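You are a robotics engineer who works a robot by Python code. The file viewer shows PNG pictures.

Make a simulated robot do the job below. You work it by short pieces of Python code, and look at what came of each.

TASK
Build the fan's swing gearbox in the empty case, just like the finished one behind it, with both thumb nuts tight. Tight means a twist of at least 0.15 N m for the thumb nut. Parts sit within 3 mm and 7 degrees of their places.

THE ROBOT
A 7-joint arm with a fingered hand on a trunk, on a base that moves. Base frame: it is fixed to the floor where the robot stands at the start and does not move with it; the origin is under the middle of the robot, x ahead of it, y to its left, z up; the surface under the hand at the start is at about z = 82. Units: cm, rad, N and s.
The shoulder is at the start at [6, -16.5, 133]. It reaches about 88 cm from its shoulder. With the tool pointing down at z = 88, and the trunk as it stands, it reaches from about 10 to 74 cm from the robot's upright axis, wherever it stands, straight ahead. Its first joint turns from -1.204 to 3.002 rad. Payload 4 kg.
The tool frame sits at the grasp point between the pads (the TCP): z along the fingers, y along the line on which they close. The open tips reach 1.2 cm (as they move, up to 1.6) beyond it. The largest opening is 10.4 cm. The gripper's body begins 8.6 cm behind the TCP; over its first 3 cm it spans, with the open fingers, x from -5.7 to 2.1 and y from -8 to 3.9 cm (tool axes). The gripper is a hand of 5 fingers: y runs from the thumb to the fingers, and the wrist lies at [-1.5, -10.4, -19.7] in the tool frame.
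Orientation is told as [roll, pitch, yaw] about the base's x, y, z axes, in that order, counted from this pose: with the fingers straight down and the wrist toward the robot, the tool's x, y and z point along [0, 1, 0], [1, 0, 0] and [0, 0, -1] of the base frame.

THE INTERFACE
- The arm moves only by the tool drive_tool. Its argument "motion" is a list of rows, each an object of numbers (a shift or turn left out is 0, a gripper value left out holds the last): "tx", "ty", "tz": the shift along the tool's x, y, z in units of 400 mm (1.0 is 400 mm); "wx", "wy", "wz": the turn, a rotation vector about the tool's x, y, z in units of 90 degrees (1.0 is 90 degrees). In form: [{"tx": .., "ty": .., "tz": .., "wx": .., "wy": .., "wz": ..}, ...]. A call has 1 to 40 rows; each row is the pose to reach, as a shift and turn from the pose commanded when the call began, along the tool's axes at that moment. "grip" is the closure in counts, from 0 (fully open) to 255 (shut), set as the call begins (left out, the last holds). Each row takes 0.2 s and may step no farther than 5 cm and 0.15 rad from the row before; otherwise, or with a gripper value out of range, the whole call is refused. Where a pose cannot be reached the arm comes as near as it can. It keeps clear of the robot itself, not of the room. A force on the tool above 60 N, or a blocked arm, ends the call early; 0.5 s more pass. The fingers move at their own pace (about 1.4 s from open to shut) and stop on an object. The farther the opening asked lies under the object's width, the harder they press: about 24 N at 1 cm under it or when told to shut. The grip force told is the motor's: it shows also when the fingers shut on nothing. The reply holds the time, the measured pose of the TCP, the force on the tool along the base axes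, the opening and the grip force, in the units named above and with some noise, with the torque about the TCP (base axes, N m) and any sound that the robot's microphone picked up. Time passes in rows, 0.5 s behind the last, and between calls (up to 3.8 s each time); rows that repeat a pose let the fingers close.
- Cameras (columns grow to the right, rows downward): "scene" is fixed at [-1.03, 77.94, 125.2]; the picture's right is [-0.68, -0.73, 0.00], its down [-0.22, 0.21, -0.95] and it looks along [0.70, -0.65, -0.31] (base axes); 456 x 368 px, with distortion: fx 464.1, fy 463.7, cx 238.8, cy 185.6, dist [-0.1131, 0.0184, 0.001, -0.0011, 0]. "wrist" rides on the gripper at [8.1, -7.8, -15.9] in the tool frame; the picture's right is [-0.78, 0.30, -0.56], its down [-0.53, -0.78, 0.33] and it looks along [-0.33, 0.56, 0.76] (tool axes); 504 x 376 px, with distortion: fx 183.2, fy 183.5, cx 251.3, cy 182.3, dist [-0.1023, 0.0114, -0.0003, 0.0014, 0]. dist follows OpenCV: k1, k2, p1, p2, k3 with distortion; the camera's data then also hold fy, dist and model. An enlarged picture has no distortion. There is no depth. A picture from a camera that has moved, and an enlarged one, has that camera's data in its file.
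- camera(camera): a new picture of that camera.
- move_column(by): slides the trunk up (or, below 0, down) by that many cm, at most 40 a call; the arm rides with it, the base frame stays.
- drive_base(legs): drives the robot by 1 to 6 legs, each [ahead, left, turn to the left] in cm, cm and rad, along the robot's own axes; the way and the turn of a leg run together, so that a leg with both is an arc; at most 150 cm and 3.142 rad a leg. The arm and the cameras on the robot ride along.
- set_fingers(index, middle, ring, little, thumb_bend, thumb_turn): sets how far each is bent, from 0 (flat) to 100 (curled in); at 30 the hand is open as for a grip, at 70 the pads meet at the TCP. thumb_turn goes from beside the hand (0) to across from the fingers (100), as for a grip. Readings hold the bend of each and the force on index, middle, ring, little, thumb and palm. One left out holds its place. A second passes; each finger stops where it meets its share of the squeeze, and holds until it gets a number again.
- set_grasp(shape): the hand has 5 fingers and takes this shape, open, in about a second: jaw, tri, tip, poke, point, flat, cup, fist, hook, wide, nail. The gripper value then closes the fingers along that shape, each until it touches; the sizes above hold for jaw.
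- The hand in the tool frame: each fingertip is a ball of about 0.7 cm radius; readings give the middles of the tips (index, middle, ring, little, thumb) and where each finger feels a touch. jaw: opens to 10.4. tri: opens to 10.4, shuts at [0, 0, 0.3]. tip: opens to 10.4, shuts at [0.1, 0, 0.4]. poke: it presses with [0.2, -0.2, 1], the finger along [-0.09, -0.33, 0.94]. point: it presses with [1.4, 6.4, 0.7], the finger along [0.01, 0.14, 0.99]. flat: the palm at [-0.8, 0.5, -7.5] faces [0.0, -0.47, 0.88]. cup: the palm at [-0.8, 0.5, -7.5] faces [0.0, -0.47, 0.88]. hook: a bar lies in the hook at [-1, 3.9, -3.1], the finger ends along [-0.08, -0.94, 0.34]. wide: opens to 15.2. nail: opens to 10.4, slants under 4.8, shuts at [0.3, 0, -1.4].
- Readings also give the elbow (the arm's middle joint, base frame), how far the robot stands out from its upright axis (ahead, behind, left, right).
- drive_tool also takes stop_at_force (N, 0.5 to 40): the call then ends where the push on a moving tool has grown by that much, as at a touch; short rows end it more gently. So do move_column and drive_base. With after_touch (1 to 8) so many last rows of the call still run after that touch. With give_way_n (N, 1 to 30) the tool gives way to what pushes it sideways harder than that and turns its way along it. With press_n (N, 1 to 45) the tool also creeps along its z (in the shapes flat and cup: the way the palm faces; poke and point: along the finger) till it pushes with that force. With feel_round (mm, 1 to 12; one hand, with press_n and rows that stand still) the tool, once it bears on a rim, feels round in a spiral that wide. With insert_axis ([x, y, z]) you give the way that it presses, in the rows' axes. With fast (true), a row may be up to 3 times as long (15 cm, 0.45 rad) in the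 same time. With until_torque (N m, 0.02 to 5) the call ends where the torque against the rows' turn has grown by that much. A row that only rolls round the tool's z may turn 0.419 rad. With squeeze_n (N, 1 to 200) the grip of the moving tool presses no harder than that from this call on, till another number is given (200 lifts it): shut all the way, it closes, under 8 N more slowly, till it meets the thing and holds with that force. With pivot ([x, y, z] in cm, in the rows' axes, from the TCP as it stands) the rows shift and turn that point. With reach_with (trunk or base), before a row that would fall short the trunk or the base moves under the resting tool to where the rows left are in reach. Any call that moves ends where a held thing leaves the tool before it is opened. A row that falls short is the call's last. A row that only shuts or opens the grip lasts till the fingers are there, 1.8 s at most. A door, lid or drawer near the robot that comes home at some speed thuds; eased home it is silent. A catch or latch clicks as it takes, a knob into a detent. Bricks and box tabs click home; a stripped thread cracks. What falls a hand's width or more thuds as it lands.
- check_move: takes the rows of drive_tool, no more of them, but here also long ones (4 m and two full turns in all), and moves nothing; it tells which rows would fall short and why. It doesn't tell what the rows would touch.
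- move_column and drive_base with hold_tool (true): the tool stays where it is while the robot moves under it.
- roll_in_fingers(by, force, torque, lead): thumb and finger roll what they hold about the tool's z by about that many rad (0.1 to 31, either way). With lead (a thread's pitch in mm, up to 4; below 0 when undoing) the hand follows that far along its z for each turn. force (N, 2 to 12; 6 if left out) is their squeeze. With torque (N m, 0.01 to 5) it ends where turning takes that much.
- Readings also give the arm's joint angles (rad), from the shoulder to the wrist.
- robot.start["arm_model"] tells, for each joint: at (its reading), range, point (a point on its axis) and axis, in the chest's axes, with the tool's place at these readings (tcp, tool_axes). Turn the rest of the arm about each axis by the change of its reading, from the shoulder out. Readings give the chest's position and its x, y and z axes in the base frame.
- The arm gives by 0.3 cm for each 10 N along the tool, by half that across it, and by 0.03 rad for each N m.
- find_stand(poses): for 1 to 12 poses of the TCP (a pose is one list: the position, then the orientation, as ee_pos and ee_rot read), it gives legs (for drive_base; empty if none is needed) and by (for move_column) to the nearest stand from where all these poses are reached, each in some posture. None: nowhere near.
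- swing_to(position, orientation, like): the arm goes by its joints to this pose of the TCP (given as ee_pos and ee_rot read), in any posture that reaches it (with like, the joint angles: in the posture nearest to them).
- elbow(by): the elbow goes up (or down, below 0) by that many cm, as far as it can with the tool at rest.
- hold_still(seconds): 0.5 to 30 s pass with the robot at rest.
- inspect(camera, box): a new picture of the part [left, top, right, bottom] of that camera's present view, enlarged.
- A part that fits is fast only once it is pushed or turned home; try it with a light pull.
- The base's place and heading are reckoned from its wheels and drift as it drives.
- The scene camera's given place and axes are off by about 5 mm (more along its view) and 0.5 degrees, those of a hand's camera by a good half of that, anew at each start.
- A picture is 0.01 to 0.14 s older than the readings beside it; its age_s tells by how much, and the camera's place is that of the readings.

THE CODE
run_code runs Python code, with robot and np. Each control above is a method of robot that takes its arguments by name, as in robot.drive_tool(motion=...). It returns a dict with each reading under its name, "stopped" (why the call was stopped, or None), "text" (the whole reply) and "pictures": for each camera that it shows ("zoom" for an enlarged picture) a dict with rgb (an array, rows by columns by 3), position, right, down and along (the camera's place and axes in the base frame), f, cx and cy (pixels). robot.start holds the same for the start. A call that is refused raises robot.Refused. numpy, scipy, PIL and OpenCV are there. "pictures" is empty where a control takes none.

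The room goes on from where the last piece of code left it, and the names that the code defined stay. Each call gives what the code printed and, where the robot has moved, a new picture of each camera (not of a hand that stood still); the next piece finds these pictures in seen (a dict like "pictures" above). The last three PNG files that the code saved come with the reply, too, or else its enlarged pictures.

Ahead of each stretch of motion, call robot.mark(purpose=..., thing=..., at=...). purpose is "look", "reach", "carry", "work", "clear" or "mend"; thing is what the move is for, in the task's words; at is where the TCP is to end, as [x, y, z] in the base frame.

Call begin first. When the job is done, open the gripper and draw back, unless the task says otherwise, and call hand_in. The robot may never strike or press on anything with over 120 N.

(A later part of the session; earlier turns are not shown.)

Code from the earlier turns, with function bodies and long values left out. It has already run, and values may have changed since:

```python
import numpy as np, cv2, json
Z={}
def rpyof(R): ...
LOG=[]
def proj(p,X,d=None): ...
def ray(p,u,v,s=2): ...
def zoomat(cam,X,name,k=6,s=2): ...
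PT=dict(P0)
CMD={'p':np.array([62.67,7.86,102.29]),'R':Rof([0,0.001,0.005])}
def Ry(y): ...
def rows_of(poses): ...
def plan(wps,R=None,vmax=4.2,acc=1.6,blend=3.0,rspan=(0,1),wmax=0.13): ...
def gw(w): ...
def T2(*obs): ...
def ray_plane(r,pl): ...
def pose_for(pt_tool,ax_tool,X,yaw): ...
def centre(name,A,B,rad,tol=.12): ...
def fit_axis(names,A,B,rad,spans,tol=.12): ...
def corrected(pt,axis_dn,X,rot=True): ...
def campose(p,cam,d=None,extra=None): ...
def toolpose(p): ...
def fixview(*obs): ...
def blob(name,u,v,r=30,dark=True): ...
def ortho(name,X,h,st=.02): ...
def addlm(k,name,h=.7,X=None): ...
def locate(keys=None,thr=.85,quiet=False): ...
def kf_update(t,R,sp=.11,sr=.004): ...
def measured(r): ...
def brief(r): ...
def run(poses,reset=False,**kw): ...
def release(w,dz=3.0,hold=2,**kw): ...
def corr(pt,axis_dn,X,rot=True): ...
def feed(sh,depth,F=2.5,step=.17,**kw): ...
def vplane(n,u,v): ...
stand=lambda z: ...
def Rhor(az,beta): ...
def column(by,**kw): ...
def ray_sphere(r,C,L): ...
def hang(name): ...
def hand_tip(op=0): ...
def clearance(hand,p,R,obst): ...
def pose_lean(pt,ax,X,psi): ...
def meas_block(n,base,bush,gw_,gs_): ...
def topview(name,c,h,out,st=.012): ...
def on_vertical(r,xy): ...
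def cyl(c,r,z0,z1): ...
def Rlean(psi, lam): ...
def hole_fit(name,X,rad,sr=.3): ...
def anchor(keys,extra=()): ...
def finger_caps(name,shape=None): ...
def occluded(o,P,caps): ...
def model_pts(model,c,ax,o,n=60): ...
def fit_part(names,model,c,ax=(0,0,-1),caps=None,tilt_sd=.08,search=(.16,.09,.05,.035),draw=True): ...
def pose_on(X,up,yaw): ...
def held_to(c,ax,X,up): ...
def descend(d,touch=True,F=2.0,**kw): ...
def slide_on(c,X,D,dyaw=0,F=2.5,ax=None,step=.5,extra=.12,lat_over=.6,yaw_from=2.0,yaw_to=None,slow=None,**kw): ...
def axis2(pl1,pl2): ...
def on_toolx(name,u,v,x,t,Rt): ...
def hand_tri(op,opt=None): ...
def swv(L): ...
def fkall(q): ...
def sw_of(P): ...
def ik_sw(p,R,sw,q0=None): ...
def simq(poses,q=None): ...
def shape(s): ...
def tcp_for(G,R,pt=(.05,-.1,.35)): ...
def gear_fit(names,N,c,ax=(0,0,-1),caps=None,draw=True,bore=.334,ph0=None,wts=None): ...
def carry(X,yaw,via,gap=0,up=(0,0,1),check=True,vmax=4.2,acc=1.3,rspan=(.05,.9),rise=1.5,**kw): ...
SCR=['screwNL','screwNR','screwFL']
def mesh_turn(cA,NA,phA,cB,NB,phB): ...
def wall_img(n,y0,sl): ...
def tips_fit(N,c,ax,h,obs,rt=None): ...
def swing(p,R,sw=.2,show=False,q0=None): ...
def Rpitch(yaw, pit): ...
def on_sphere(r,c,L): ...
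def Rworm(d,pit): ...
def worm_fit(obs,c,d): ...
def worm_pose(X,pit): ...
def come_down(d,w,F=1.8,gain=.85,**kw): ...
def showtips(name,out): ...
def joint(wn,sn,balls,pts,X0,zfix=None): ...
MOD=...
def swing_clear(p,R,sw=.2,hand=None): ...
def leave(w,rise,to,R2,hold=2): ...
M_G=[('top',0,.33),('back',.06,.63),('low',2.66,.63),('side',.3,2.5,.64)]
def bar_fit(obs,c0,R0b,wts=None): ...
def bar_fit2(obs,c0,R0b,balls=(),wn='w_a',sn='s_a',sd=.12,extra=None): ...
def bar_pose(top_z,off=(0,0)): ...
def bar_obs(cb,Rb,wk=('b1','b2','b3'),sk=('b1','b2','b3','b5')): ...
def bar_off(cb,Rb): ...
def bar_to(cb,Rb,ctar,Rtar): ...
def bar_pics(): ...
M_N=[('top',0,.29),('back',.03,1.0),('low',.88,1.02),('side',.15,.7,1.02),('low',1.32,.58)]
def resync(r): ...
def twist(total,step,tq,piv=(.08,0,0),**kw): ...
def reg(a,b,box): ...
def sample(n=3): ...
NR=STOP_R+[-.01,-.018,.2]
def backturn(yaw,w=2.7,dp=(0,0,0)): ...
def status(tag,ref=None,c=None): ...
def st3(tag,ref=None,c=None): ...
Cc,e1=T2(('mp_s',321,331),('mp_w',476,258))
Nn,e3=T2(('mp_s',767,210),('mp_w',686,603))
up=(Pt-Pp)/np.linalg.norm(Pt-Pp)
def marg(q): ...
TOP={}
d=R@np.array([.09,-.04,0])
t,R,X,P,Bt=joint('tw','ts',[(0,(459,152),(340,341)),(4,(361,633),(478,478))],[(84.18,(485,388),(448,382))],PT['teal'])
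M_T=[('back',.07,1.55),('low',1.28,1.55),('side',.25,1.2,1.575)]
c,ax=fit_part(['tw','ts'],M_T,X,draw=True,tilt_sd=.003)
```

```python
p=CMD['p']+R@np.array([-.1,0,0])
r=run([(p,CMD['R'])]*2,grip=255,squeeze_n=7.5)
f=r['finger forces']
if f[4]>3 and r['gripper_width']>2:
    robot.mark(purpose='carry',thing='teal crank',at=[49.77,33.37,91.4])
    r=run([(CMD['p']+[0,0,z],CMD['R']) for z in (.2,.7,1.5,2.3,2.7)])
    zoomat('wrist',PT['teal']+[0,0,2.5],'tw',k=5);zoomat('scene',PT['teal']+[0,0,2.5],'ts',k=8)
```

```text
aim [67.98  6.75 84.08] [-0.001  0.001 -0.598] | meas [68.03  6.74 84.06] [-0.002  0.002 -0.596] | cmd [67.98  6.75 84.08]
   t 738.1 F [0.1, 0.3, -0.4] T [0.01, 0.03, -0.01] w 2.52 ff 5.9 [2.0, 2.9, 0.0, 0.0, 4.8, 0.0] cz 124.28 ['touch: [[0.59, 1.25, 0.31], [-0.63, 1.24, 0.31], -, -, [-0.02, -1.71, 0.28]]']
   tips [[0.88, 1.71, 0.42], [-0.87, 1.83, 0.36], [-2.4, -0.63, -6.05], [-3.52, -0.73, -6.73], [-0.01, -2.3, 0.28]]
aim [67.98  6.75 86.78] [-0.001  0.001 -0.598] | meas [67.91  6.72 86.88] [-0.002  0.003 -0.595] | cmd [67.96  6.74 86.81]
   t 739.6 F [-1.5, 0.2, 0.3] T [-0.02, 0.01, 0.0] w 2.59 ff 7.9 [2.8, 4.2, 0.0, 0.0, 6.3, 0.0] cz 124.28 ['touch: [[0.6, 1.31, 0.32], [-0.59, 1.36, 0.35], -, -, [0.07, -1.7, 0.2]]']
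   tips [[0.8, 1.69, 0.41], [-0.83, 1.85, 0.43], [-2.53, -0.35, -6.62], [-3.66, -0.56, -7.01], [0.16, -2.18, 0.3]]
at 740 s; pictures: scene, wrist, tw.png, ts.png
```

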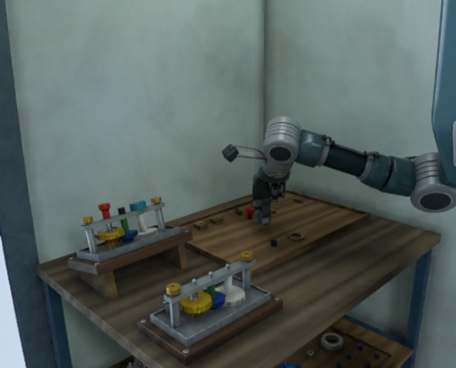

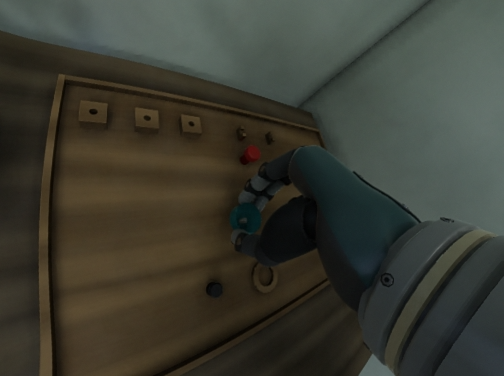

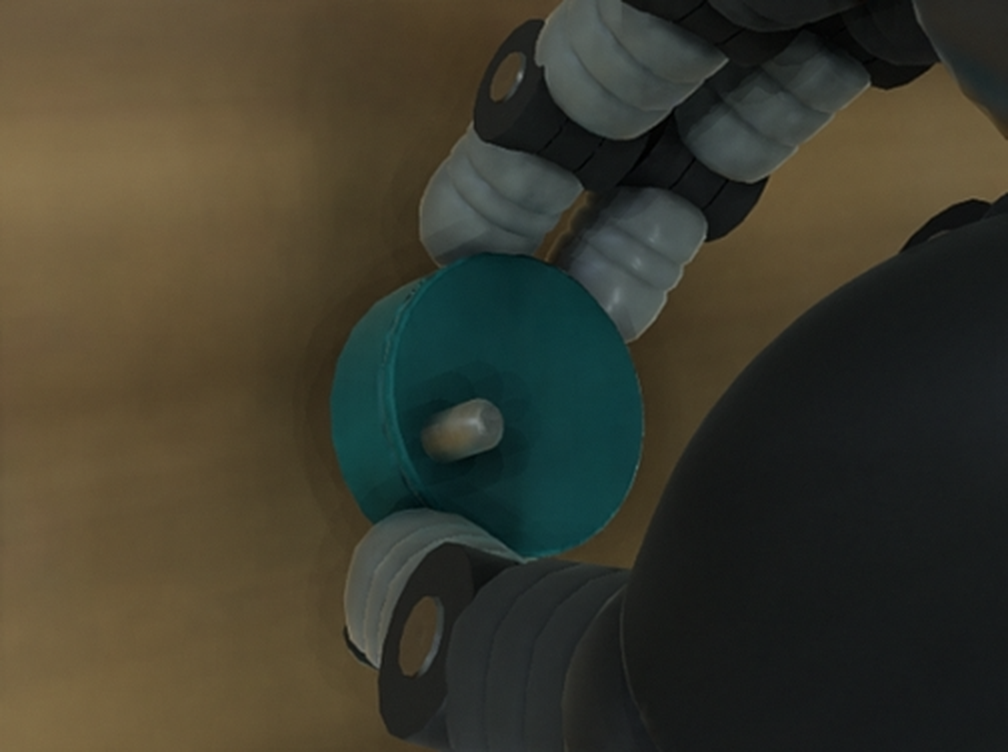

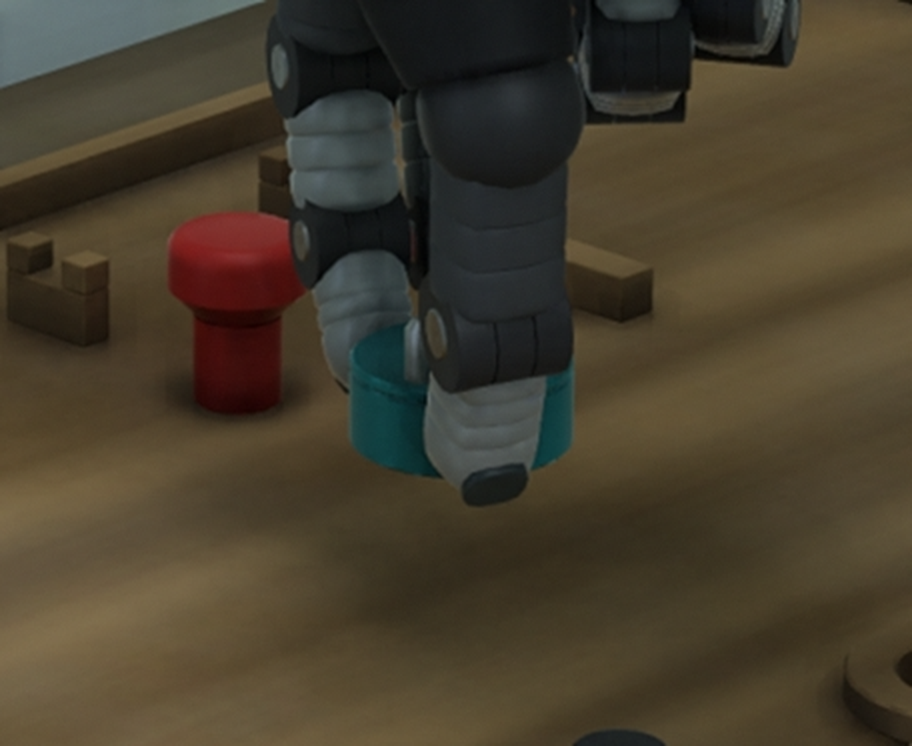

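```python
t,R,X,P,Bt=joint('tw','ts',[(0,(475,217),(366,345)),(4,(417,580),(484,437))],[(87.0,(518,406),(462,362))],PT['teal'])
for rr,hh in [(1.57,1.3),(1.6,1.3),(1.6,1.36),(1.62,1.36)]:
    M_T=[('back',.06,rr-.02),('low',hh,rr-.02),('side',.25,1.2,rr)]
    c,ax=fit_part(['tw','ts'],M_T,X,draw=False);print(rr,hh,(R.T@(c-t)).round(2),(R.T@ax).round(3))
M_T=[('back',.06,1.58),('low',1.33,1.58),('side',.25,1.2,1.6)]
c,ax=fit_part(['tw','ts'],M_T,X,draw=True)
pb=ray_plane(ray(Z['tw'],441,440),(c,ax));pt=ray_plane(ray(Z['tw'],487,421),(c-ax*.88,ax))
print('pin base',R.T@(pb-c),'pin top',R.T@(pt-c+ax*.88),(R.T@(c-t)).round(2),(R.T@ax).round(3))
```

```text
tool [67.91  6.76 86.93] part [67.69  6.78 86.99] balls [[0.88, 1.72, 0.41], [0.13, -2.19, 0.3]] part in tool [-0.11 -0.19  0.36] contact z 86.57 rms 1.07
  fit [67.753  6.765 87.099] axis [-0.002 -0.024 -1.   ] tilt deg 1.4 n [54, 57] inl 0.99
1.57 1.3 [-0.08 -0.14 -0.17] [-0.018  0.015  1.   ]
  fit [67.739  6.75  87.101] axis [-0.015 -0.002 -1.   ] tilt deg 0.8 n [53, 58] inl 0.99
1.6 1.3 [-0.11 -0.14 -0.17] [-0.007 -0.007  1.   ]
  fit [67.747  6.733 87.132] axis [-0.033  0.023 -0.999] tilt deg 2.3 n [53, 57] inl 0.98
1.6 1.36 [-0.12 -0.12 -0.2 ] [ 0.004 -0.037  0.999]
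  fit [67.734  6.705 87.112] axis [-0.033  0.044 -0.998] tilt deg 3.2 n [51, 56] inl 0.9
1.62 1.36 [-0.15 -0.12 -0.18] [ 0.021 -0.048  0.999]
  fit [67.743  6.741 87.116] axis [-0.023  0.01  -1.   ] tilt deg 1.5 n [54, 57] inl 0.99
pin base [ 0.748 -0.876 -0.017] pin top [ 0.771 -0.871 -0.017] [-0.11 -0.13 -0.19] [-0.002 -0.021  1.   ]
at 740 s; pictures: tw.png, ts.png
```

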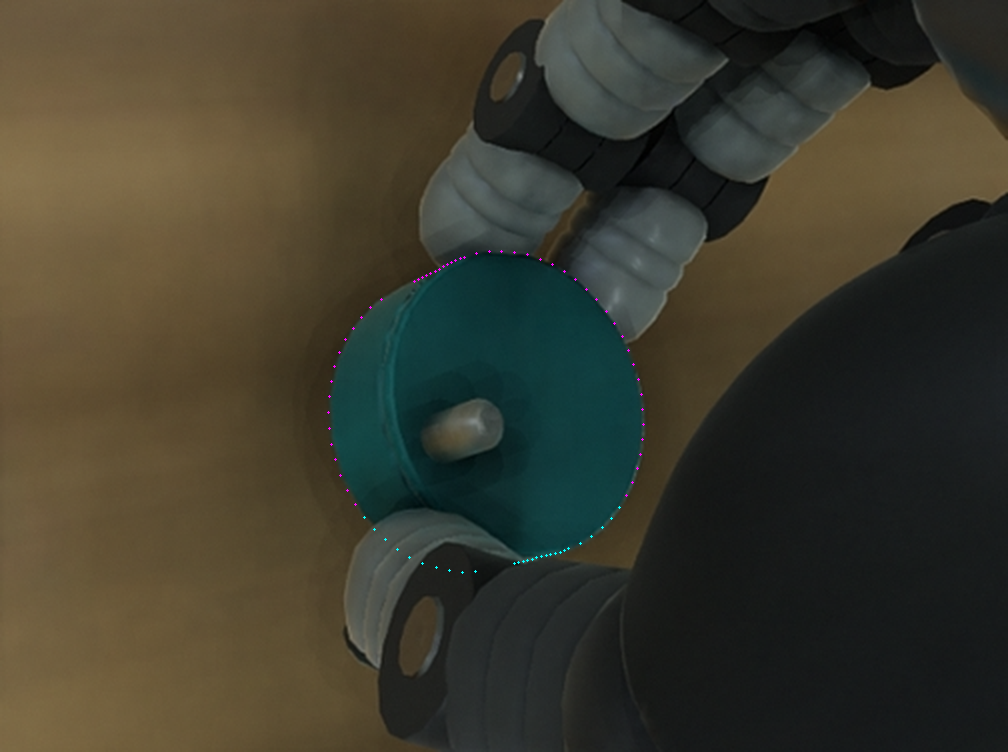

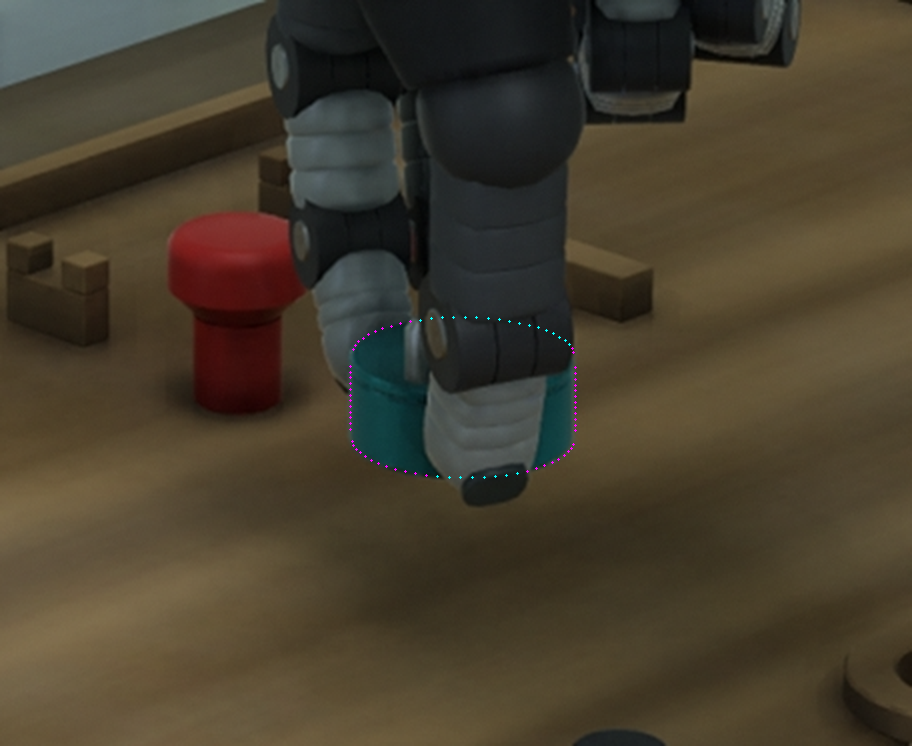

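```python
HELD={'c':np.array([-.1,-.14,-.17]),'ax':np.array([0,0,1.]),'h':1.3}
via=[np.array([65,11,91.5]),np.array([53,27,94.8])]
p,Rf=pose_on(TOP['h3']+[0,0,.7],(0,0,1),2.38)
ps=plan(via+[p+[0,0,1.5],p],Rf,vmax=4.2,acc=1.3,blend=[5,5,1.35],rspan=(0,.97),wmax=.14)
print(len(ps),p)
for (p_,R_),q in list(zip(ps,simq(ps)))[::3]: print(p_.round(1),rpyof(R_)[2].round(2),q.round(2),fkall(q)[0][3].round(1),round(marg(q),2),clearance(hand_tri(1.3),p_,R_,MOD)[:3])
print(robot.check_move(motion=rows_of(ps))['text'])
```

```text
26 [49.603 33.392 92.748]
[67.9  6.9 87. ] -0.58 [ 0.61  0.35 -0.79  1.7   0.04 -1.73  1.26] [ 36.7 -10.8  98.4] 0.28 (9, None)
[66.4  9.  89.2] -0.27 [ 0.61  0.42 -0.81  1.83  0.16 -1.65  1.06] [ 36.4 -13.   99.2] 0.36 (9, None)
[64.  12.3 91.4] 0.13 [ 0.64  0.48 -0.83  1.95  0.36 -1.52  0.79] [ 36.5 -15.2 100.4] 0.49 (9, None)
[61.3 15.9 92.5] 0.53 [ 0.68  0.52 -0.87  1.99  0.59 -1.39  0.5 ] [ 37.  -16.2 101.5] 0.53 (9, None)
[58.6 19.6 93.3] 0.94 [ 0.74  0.51 -0.92  1.97  0.84 -1.3   0.16] [ 38.4 -16.  102.7] 0.55 (9, None)
[55.8 23.3 94. ] 1.34 [ 0.82  0.46 -0.98  1.9   1.1  -1.29 -0.2 ] [ 40.6 -14.1 103.7] 0.61 (5.22, 'index', 'nutRb')
[53.2 27.  94.5] 1.75 [ 0.89  0.34 -1.04  1.79  1.31 -1.37 -0.55] [ 43.  -10.4 104.5] 0.64 (2.33, 'index', 'nutRb')
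[50.9 31.  94.5] 2.15 [ 0.96  0.18 -1.1   1.62  1.47 -1.48 -0.89] [ 45.1  -5.  105.5] 0.53 (2.29, 'thumb', 'nutRb')
[49.6 33.4 93. ] 2.38 [ 0.98  0.08 -1.15  1.49  1.52 -1.54 -1.1 ] [ 45.6  -1.4 105.9] 0.46 (1.66, 'middle', 'h2')
every row is in reach
fingertips at the last pose, as now bent (base frame): [[47.9, 34.1, 92.3], [49.0, 35.2, 92.3], [51.7, 34.9, 99.3], [52.7, 35.6, 99.8], [51.2, 31.8, 92.4]]
at 740 s; pictures: scene, wrist
```

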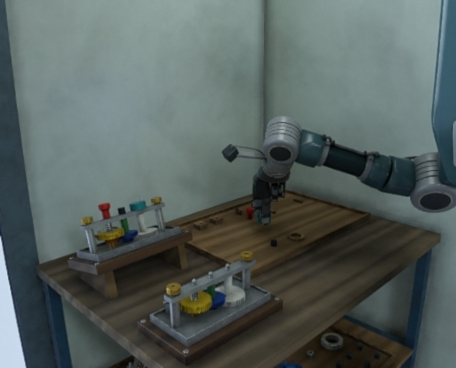

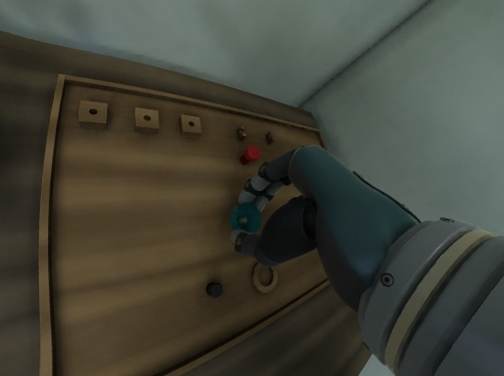

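```python
r=run(ps)
t,R=locate(SCR,thr=.8,quiet=True)
zoomat('wrist',TOP['h3']+[0,0,.9],'tw',k=5);zoomat('scene',TOP['h3']+[0,0,.9],'ts',k=8)
c0=t+R@HELD['c'];print('expected top',c0.round(2),'off axis',(c0-TOP['h3']).round(2))
```

```text
aim [49.6  33.39 92.75] [0.   0.   2.38] | meas [49.78 33.53 92.63] [-0.003 -0.005  2.377] | cmd [49.69 33.45 92.72]
   t 745.3 F [0.9, -0.9, 0.0] T [0.0, 0.01, 0.0] w 2.53 ff 7.2 [2.2, 3.8, 0.0, 0.0, 6.1, 0.0] cz 124.14 ['touch: [[0.63, 1.26, 0.22], [-0.68, 1.43, 0.33], -, -, [0.04, -1.67, 0.19]]']
   tips [[0.8, 1.73, 0.37], [-0.89, 1.79, 0.41], [-2.53, -0.35, -6.62], [-3.66, -0.56, -7.01], [-0.1, -2.22, 0.3]]
  used ['screwNR'] view 297 [-0.1134, -0.06, 0.0125, -0.0015, 0.0031, 0.0009] res [-0.2, -0.3]
  tool [49.681 33.451 92.582] [-0.    -0.006  2.379]
expected top [49.85 33.43 92.75] off axis [0.08 0.06 1.83]
at 745 s; pictures: scene, wrist, tw.png, ts.png
```

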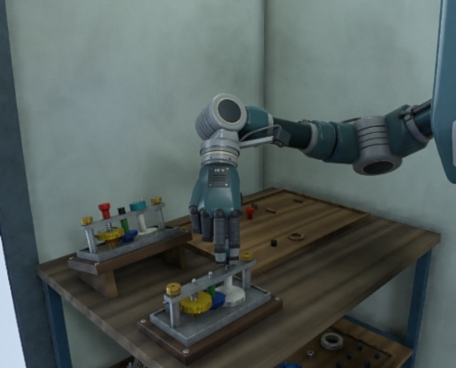

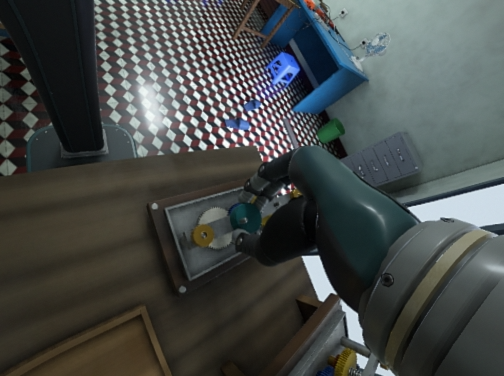

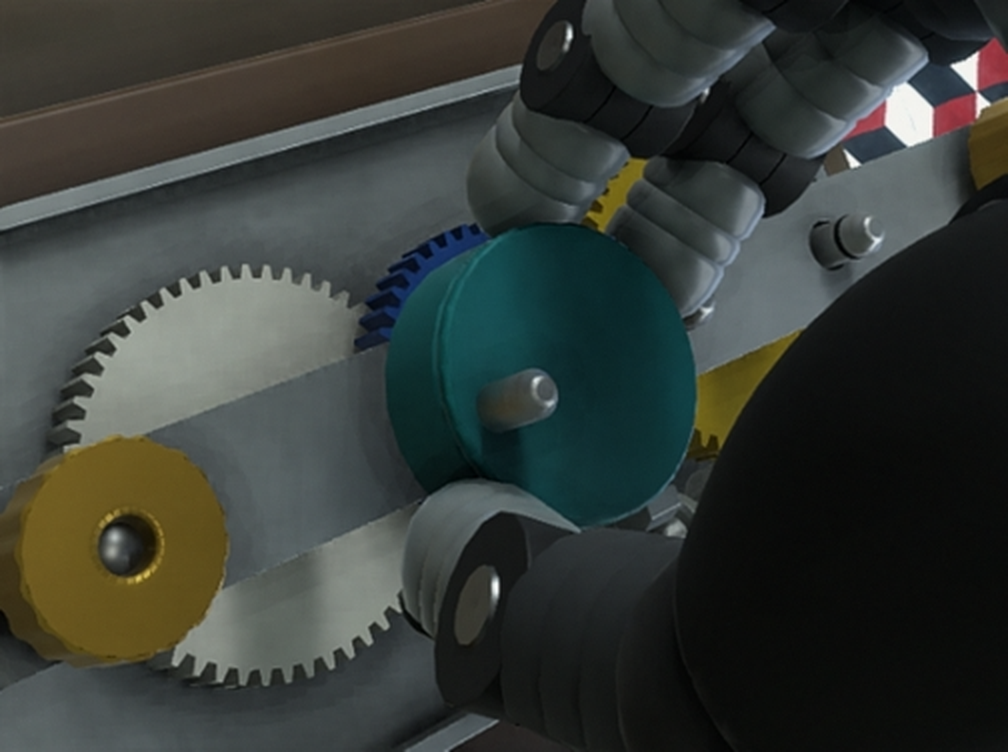

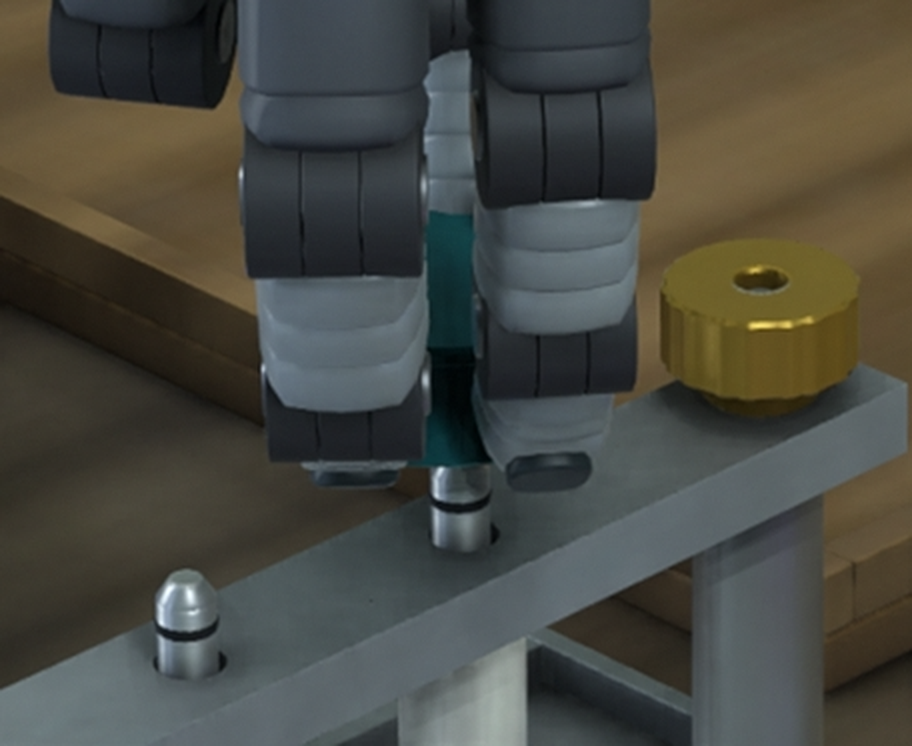

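```python
PT['NR']=NR;PT['t1']=TOP['h1'];PT['t2']=TOP['h2'];PT['t3']=TOP['h3']
print((2*proj(Z['tw'],NR)).round(1),(2*proj(Z['tw'],TOP['h1'])).round(1),(2*proj(Z['tw'],TOP['h2'])).round(1))
cn,axn=fit_part(['tw','ts'],M_N,NR,draw=False,tilt_sd=.003);print(cn-NR)
M_T=[('back',.06,1.57),('low',1.3,1.57),('side',.25,1.2,1.59)]
c,ax=fit_part(['tw','ts'],M_T,c0,draw=True,caps=[],tilt_sd=.02)
print('in tool',(R.T@(c-t)).round(2),'off axis',(c-TOP['h3']).round(2))
```

```text
[128.7 543.8] [881.6 227. ] [711.4 295. ]
  fit [50.038 28.953 91.27 ] axis [ 0. -0. -1.] tilt deg 0.0 n [144, 169] inl 0.97
[ 0.023 -0.001 -0.013]
  fit [49.857 33.431 92.817] axis [ 0.001 -0.001 -1.   ] tilt deg 0.1 n [75, 43] inl 0.98
in tool [-0.11 -0.14 -0.24] off axis [0.08 0.06 1.9 ]
at 745 s; pictures: tw.png, ts.png
```

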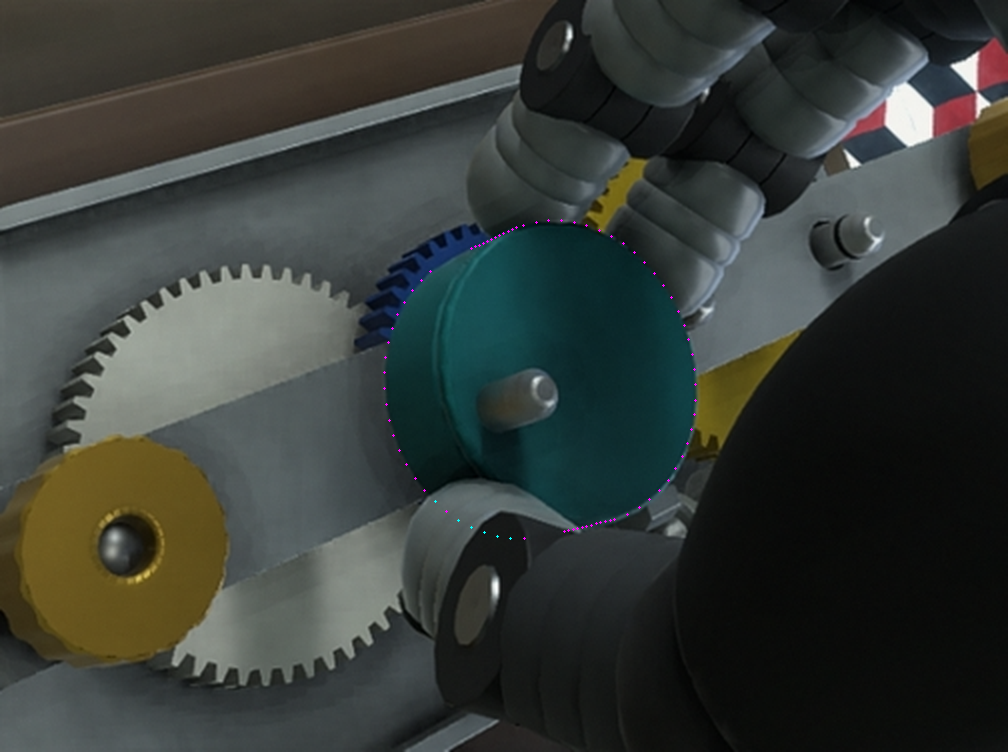

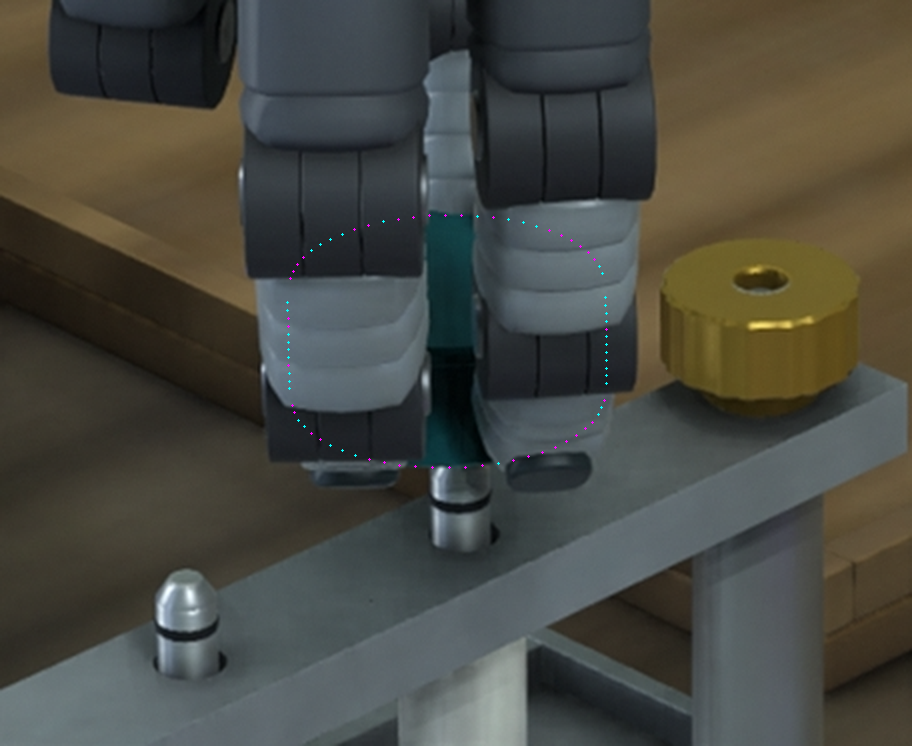

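```python
oS=('lm_screwNR','screwNR',*(2*proj(Z['lm_screwNR'],PT['screwNR'])+[.2,.3]))
oN=('tw','NR',*(2*proj(Z['tw'],cn)))
fixview(oS,oN,('tw','t1',875,231))
t,R=toolpose(Z['tw']);print(t.round(3),rpyof(R).round(4))
c,ax=fit_part(['tw','ts'],M_T,t+R@HELD['c'],draw=False,caps=[],tilt_sd=.02)
print('in tool',(R.T@(c-t)).round(2),'off axis',(c-TOP['h3']).round(2))
pt=ray_plane(ray(Z['tw'],543,391),(c-ax*.88,ax))-c;print('pin',pt.round(2),np.degrees(np.arctan2(pt[1],pt[0])),'want',np.degrees(np.arctan2(*(NR-PT['h3'])[1::-1])))
```

```text
view 297 [-0.1603, -0.1349, 0.1069, 0.0011, 0.0008, 0.0017] res [-0.2, 0.8, -1.1, -0.9, 1.5, -0.4]
[49.662 33.419 92.706] [-0.004 -0.006  2.38 ]
  fit [49.829 33.458 92.857] axis [ 0.006  0.001 -1.   ] tilt deg 0.3 n [75, 43] inl 0.97
in tool [-0.14 -0.09 -0.15] off axis [0.06 0.09 1.94]
pin [ 0.11 -1.12  0.88] -84.32851120703573 want -87.23610128997329
at 745 s; pictures: none, as the robot has not moved
```

```python
p0,Rc=CMD['p'].copy(),CMD['R'];lat=np.array([-.06,-.07,0])
zs=[.12,.3,.48,.63,.76,.88,1.0,1.12,1.24,1.36,1.46,1.54]
r=run([(p0+lat*min(1,z/.45)-[0,0,z],Rc) for z in zs],stop_at_force=2.5)
def look_cap(h,nm='t',up=.6):
    zoomat('wrist',TOP[h]+[0,0,up],nm+'w',k=5);zoomat('scene',TOP[h]+[0,0,up-.6],nm+'s',k=10)
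look_cap('h3')
```

```text
aim [49.63 33.38 91.18] [-0.    -0.     2.378] | meas [49.67 33.4  91.28] [-0.003  0.002  2.377] | cmd [49.64 33.39 91.2 ]
   t 748.1 F [0.5, 0.2, -0.9] T [0.01, 0.0, 0.01] w 2.58 ff 7.4 [2.1, 4.5, 0.0, 0.0, 6.5, 0.0] cz 124.14 ['touch: [[0.65, 1.28, 0.32], [-0.66, 1.4, 0.32], -, -, [0.01, -1.65, 0.18]]']
   tips [[0.8, 1.73, 0.37], [-0.95, 1.83, 0.33], [-2.53, -0.35, -6.62], [-3.66, -0.56, -7.01], [-0.1, -2.22, 0.3]]
at 748 s; pictures: scene, wrist, tw.png, ts.png
```

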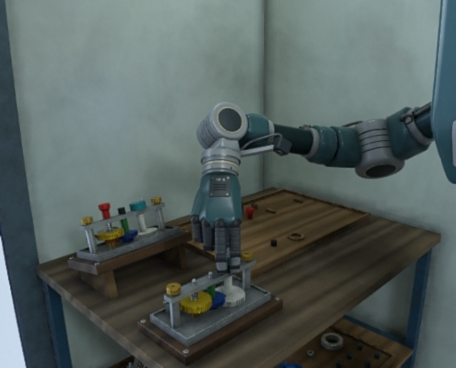

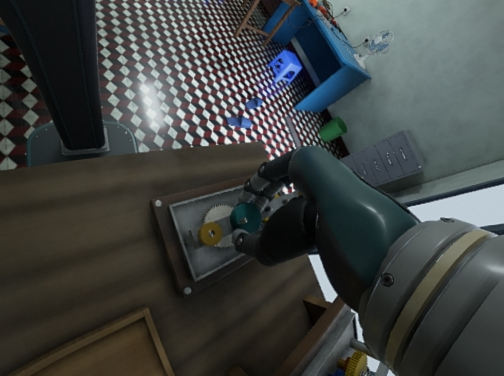

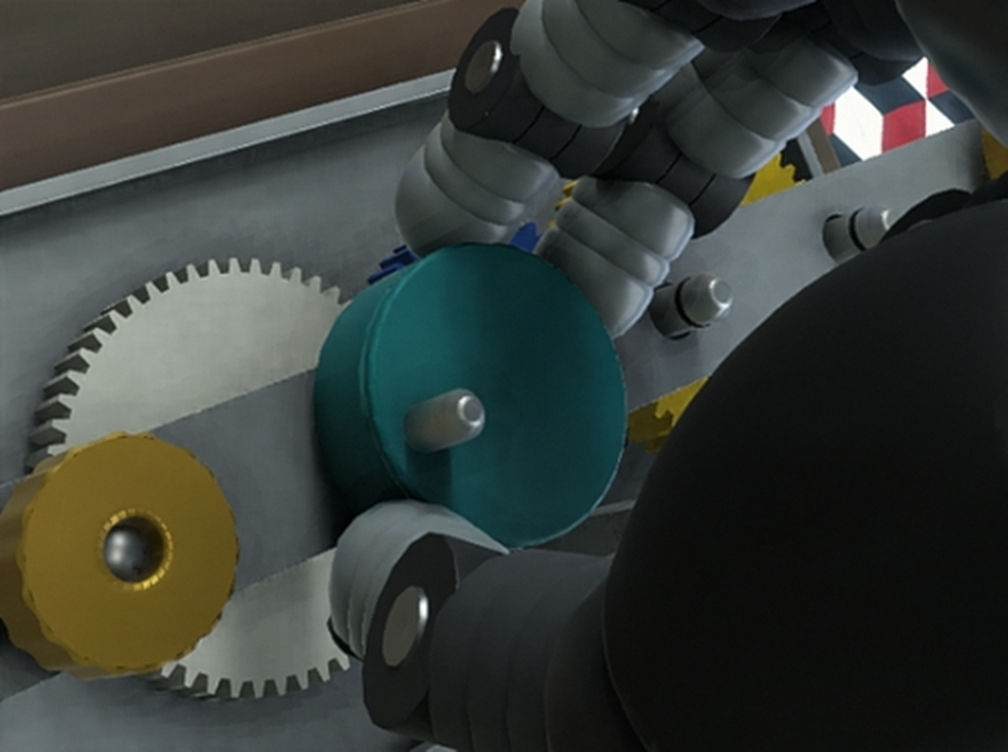

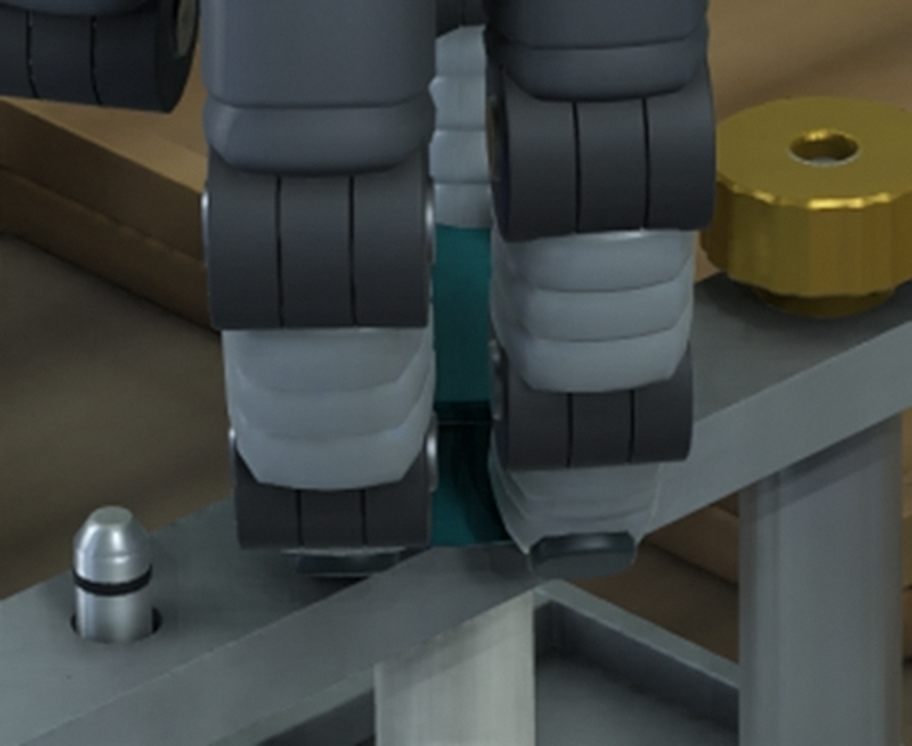

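```python
t,R=locate(SCR,thr=.8,quiet=True)
cn,axn=fit_part(['tw','ts'],M_N,NR,draw=False,tilt_sd=.003)
oS=('lm_screwNR','screwNR',*(2*proj(Z['lm_screwNR'],PT['screwNR'])))
fixview(oS,('tw','NR',*(2*proj(Z['tw'],cn))),('tw','t2',722,292))
t,R=toolpose(Z['tw']);print(t.round(3),rpyof(R).round(4))
c,ax=fit_part(['tw','ts'],M_T,t+R@HELD['c'],draw=False,caps=[],tilt_sd=.02)
print('in tool',(R.T@(c-t)).round(2),'off axis',(c-TOP['h3']).round(2),'bottom over bridge',(c[2]-1.3-89.98).round(2))
# model: height of the crank top over the nut top, along the model's up
print('model crank top - nut top',(Cc-Nn)@up,' here',c[2]-NR[2])
print(LOG[-1]['text'][-300:])
```

```text
used ['screwNR'] view 298 [-0.0764, -0.1148, -0.0059, -0.0029, 0.0019, 0.001] res [-0.3, -0.2]
  tool [49.642 33.257 91.223] [0.001 0.002 2.378]
  fit [50.061 28.966 91.272] axis [ 0. -0. -1.] tilt deg 0.0 n [145, 130] inl 0.89
view 298 [-0.147, -0.1569, 0.0024, -0.0008, -0.0009, 0.002] res [-0.0, 1.2, -1.3, -1.0, 1.2, -0.3]
[49.604 33.249 91.255] [-0.002  0.002  2.379]
  fit [49.763 33.301 91.356] axis [ 0.033  0.019 -0.999] tilt deg 2.2 n [75, 42] inl 0.92
in tool [-0.15 -0.08 -0.1 ] off axis [-0.01 -0.07  0.44] bottom over bridge 0.08
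model crank top - nut top 0.06255178557169974  here 0.0727755591789645
s allow a turn about the tool's z of: [2.443, -2.094]
trunk travel left (down, up): [-73.6, 17.4]
robot x, y, heading: [11.16, 15.65, 0.01]
stands out: [53.3, 24.0, 24.0, 24.4]
chest position: [11.25, 15.67, 124.14]
chest axes: [[1.0, 0.0061, -0.0026], [-0.0061, 1.0, 0.0007], [0.0027, -0.0006, 1.0]]
at 748 s; pictures: 2676_zoom.png, 2678_zoom.png, 2680_zoom.png
```

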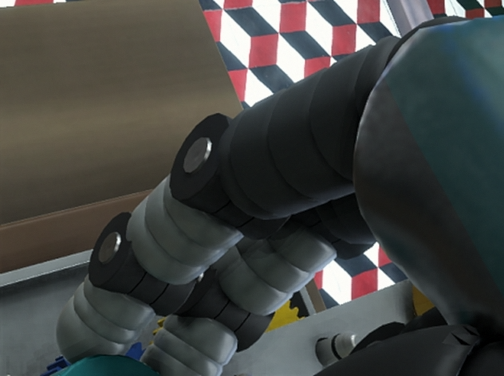

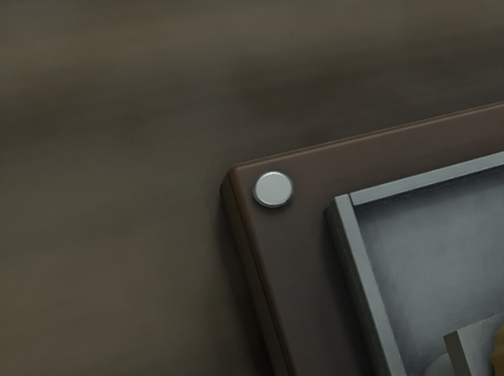

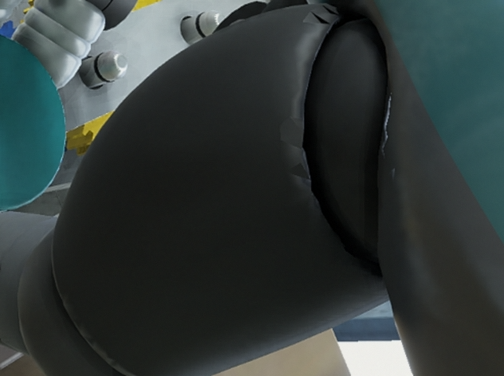

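```python
robot.mark(purpose='work',thing='teal crank',at=[49.6,33.3,91.1])
p0,Rc=CMD['p'].copy(),CMD['R']
r=run([(p0+np.array([0,.03,0])*min(1,z/.1)-[0,0,z],Rc) for z in (.05,.1,.15,.2,.25,.3)],stop_at_force=3.5)
look_cap('h3','u')
print(reg('ts','us',(438,500,490,570)),reg('ts','us',(438,200,490,260)),reg('ts','us',(520,500,660,590)))
```

```text
aim [49.64 33.42 90.9 ] [-0.001 -0.     2.378] | meas [49.69 33.48 91.14] [-0.003  0.003  2.376] | cmd [49.64 33.42 91.14]
   t 749.8 F [0.0, -0.1, 1.3] T [0.02, -0.02, 0.0] w 2.64 ff 7.3 [2.4, 4.8, 0.0, 0.0, 6.6, 0.1] cz 124.14 ['touch: [[0.58, 1.25, 0.27], [-0.74, 1.3, 0.21], -, -, [0.08, -1.72, 0.1]]', 'heard: snap', "stopped in row 6: the force on the tool changed by as much as was asked; the commanded pose now lies on the row's line, as far along as the tool got"]
   tips [[0.8, 1.73, 0.37], [-0.9, 1.74, 0.27], [-2.53, -0.35, -6.62], [-3.66, -0.56, -7.01], [-0.1, -2.22, 0.3]]
(array([-6.24, -1.99]), 0.8) (array([-9.32, -4.25]), 0.93) (array([-7.84, -0.15]), 0.93)
at 750 s; pictures: scene, wrist, uw.png, us.png
```

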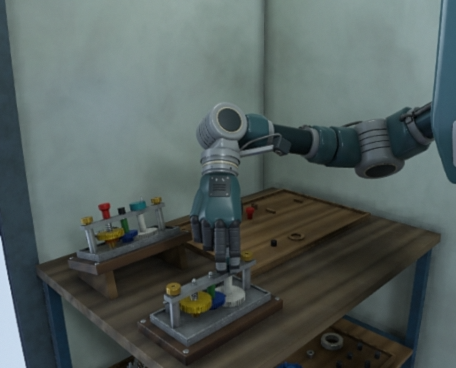

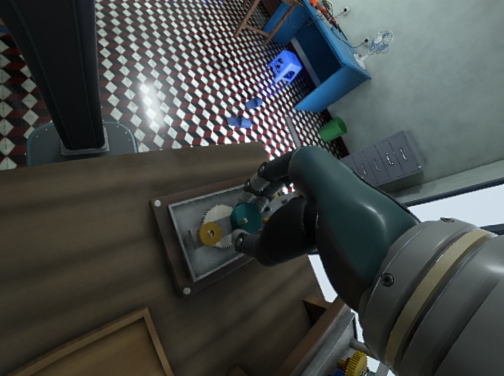

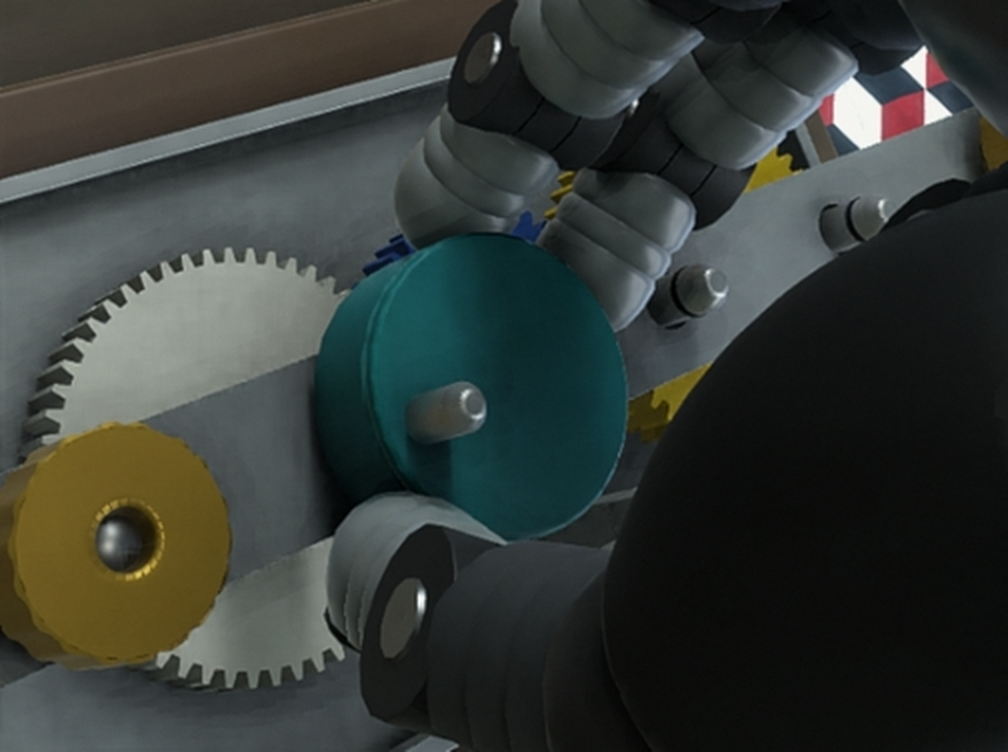

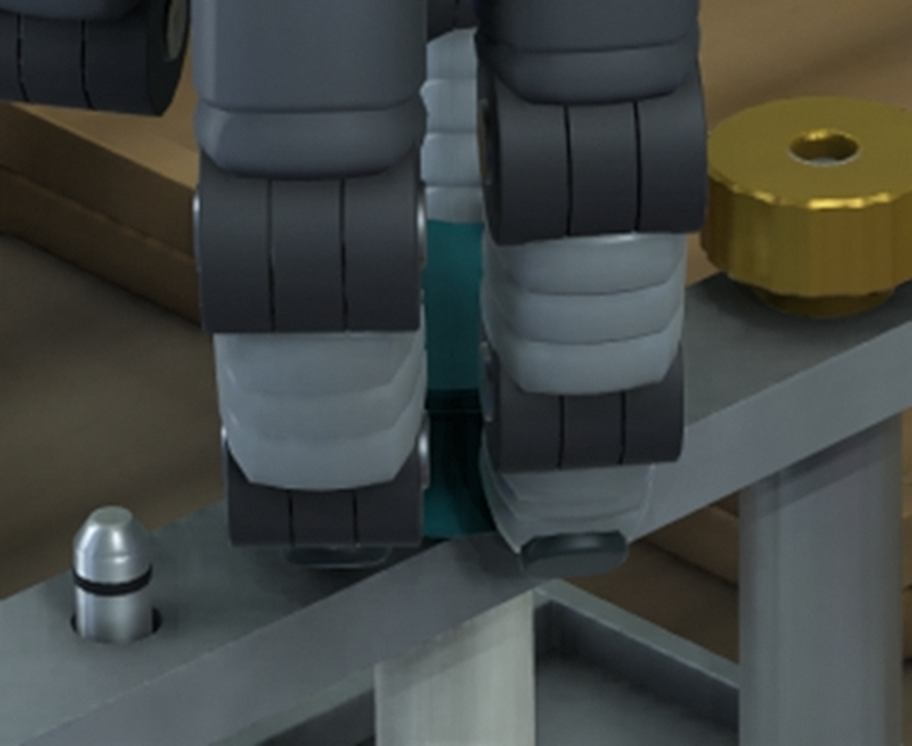

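```python
for L in LOG:
    h=[x for x in L.get('text','').split('\n') if x.startswith('heard')]
    if h: print(L['t'],L['ee_pos'],h)
MOD['h1']=(TOP['h1'],.3,90.92)
for op in (1.1,1.3,1.5,1.7): print(op,clearance(hand_tri(op),np.array([49.63,33.33,91.15]),Ry(2.378),MOD))
print(gw(3.5),gw(3.8))
```

```text
749.8 [49.72, 33.46, 91.11] ['heard: snap']
1.1 (0.97, 'middle', 'h2')
1.3 (0.92, 'middle', 'h2')
1.5 (0.88, 'middle', 'h2')
1.7 (0.87, 'middle', 'h2')
169 162
at 750 s; pictures: none, as the robot has not moved
```

```python
robot.mark(purpose='clear',thing='teal crank',at=[52.5,27.5,95.8])
p0,Rc=CMD['p'].copy(),CMD['R']
ps=[(p0,Rc)]*3+plan([p0+[0,0,3.4],np.array([52.5,27.5,95.8])],Ry(1.9),vmax=3.6,acc=1.0,blend=1.4,rspan=(.35,1))
r=run(ps,grip=gw(3.6),squeeze_n=20)
MOD['teal']=(TOP['h3'],1.65,92.3)
hov=PT['red']+[0,0,2.6];Rt=Ry(.45)
print(swing_clear(hov,Rt,.45,hand_tri(1.8)));swing(hov,Rt,.45,show=True)
zoomat('scene',np.array([49.6,36,90]),'as',k=4.5)
```

```text
aim [52.5 27.5 95.8] [0.  0.  1.9] | meas [52.58 27.35 95.84] [ 0.004 -0.001  1.901] | cmd [52.52 27.47 95.82]
   t 753.6 F [-0.5, -0.2, -0.7] T [0.0, -0.01, 0.0] w 3.56 ff 0.1 [0.0, 0.0, 0.0, 0.1, 0.0, 0.0] cz 124.1 []
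   tips [[0.94, 2.51, 0.45], [-0.72, 2.56, 0.34], [-2.53, -0.81, -5.55], [-3.55, -0.81, -6.22], [-0.05, -2.65, 0.36]]
(3.24, 'index', 'teal', np.float64(0.0))
[ 0.93   0.307 -1.035  1.761  1.405 -1.435 -0.67 ] [ 0.62  0.31 -0.32  1.41  0.57 -1.28 -0.18]
   [52.5 27.6 95.9] [0.  0.  1.9] el [ 44.3  -9.2 105.2] wr [ 57.3  18.2 115.6] cam [ 47.4  17.6 111.8]
   [56.7 26.7 95.9] [-0.02 -0.01  1.72] el [ 43.6  -9.3 104.3] wr [ 59.3  16.3 115.6] cam [ 49.5  17.5 111.5]
   [60.7 25.1 95.7] [-0.04 -0.02  1.54] el [ 42.9  -9.4 103.4] wr [ 61.2  14.2 115.2] cam [ 51.8  17.2 111.1]
   [64.6 22.8 95.3] [-0.04 -0.04  1.36] el [ 42.1  -9.5 102.6] wr [ 62.9  11.8 114.7] cam [ 54.3  16.5 110.6]
   [68.  19.9 94.5] [-0.03 -0.04  1.17] el [ 41.4  -9.6 101.8] wr [ 64.4   9.1 113.8] cam [ 56.8  15.4 109.8]
   [71.  16.3 93.5] [-0.03 -0.05  0.99] el [ 40.5  -9.8 100.9] wr [ 65.6   6.3 112.7] cam [ 59.3  13.9 108.8]
   [73.5 12.2 92. ] [-0.01 -0.04  0.81] el [ 39.7  -9.9 100.2] wr [ 66.6   3.3 111.4] cam [ 61.7  11.9 107.5]
   [75.3  7.7 90.3] [-0.   -0.02  0.63] el [ 38.7 -10.1  99.4] wr [ 67.3   0.2 109.8] cam [ 63.9   9.6 105.9]
   [76.4  2.9 88.2] [0.   0.   0.45] el [ 37.8 -10.2  98.7] wr [ 67.6  -3.  107.9] cam [ 65.8   6.8 104.1]
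at 754 s; pictures: scene, wrist, as.png
```

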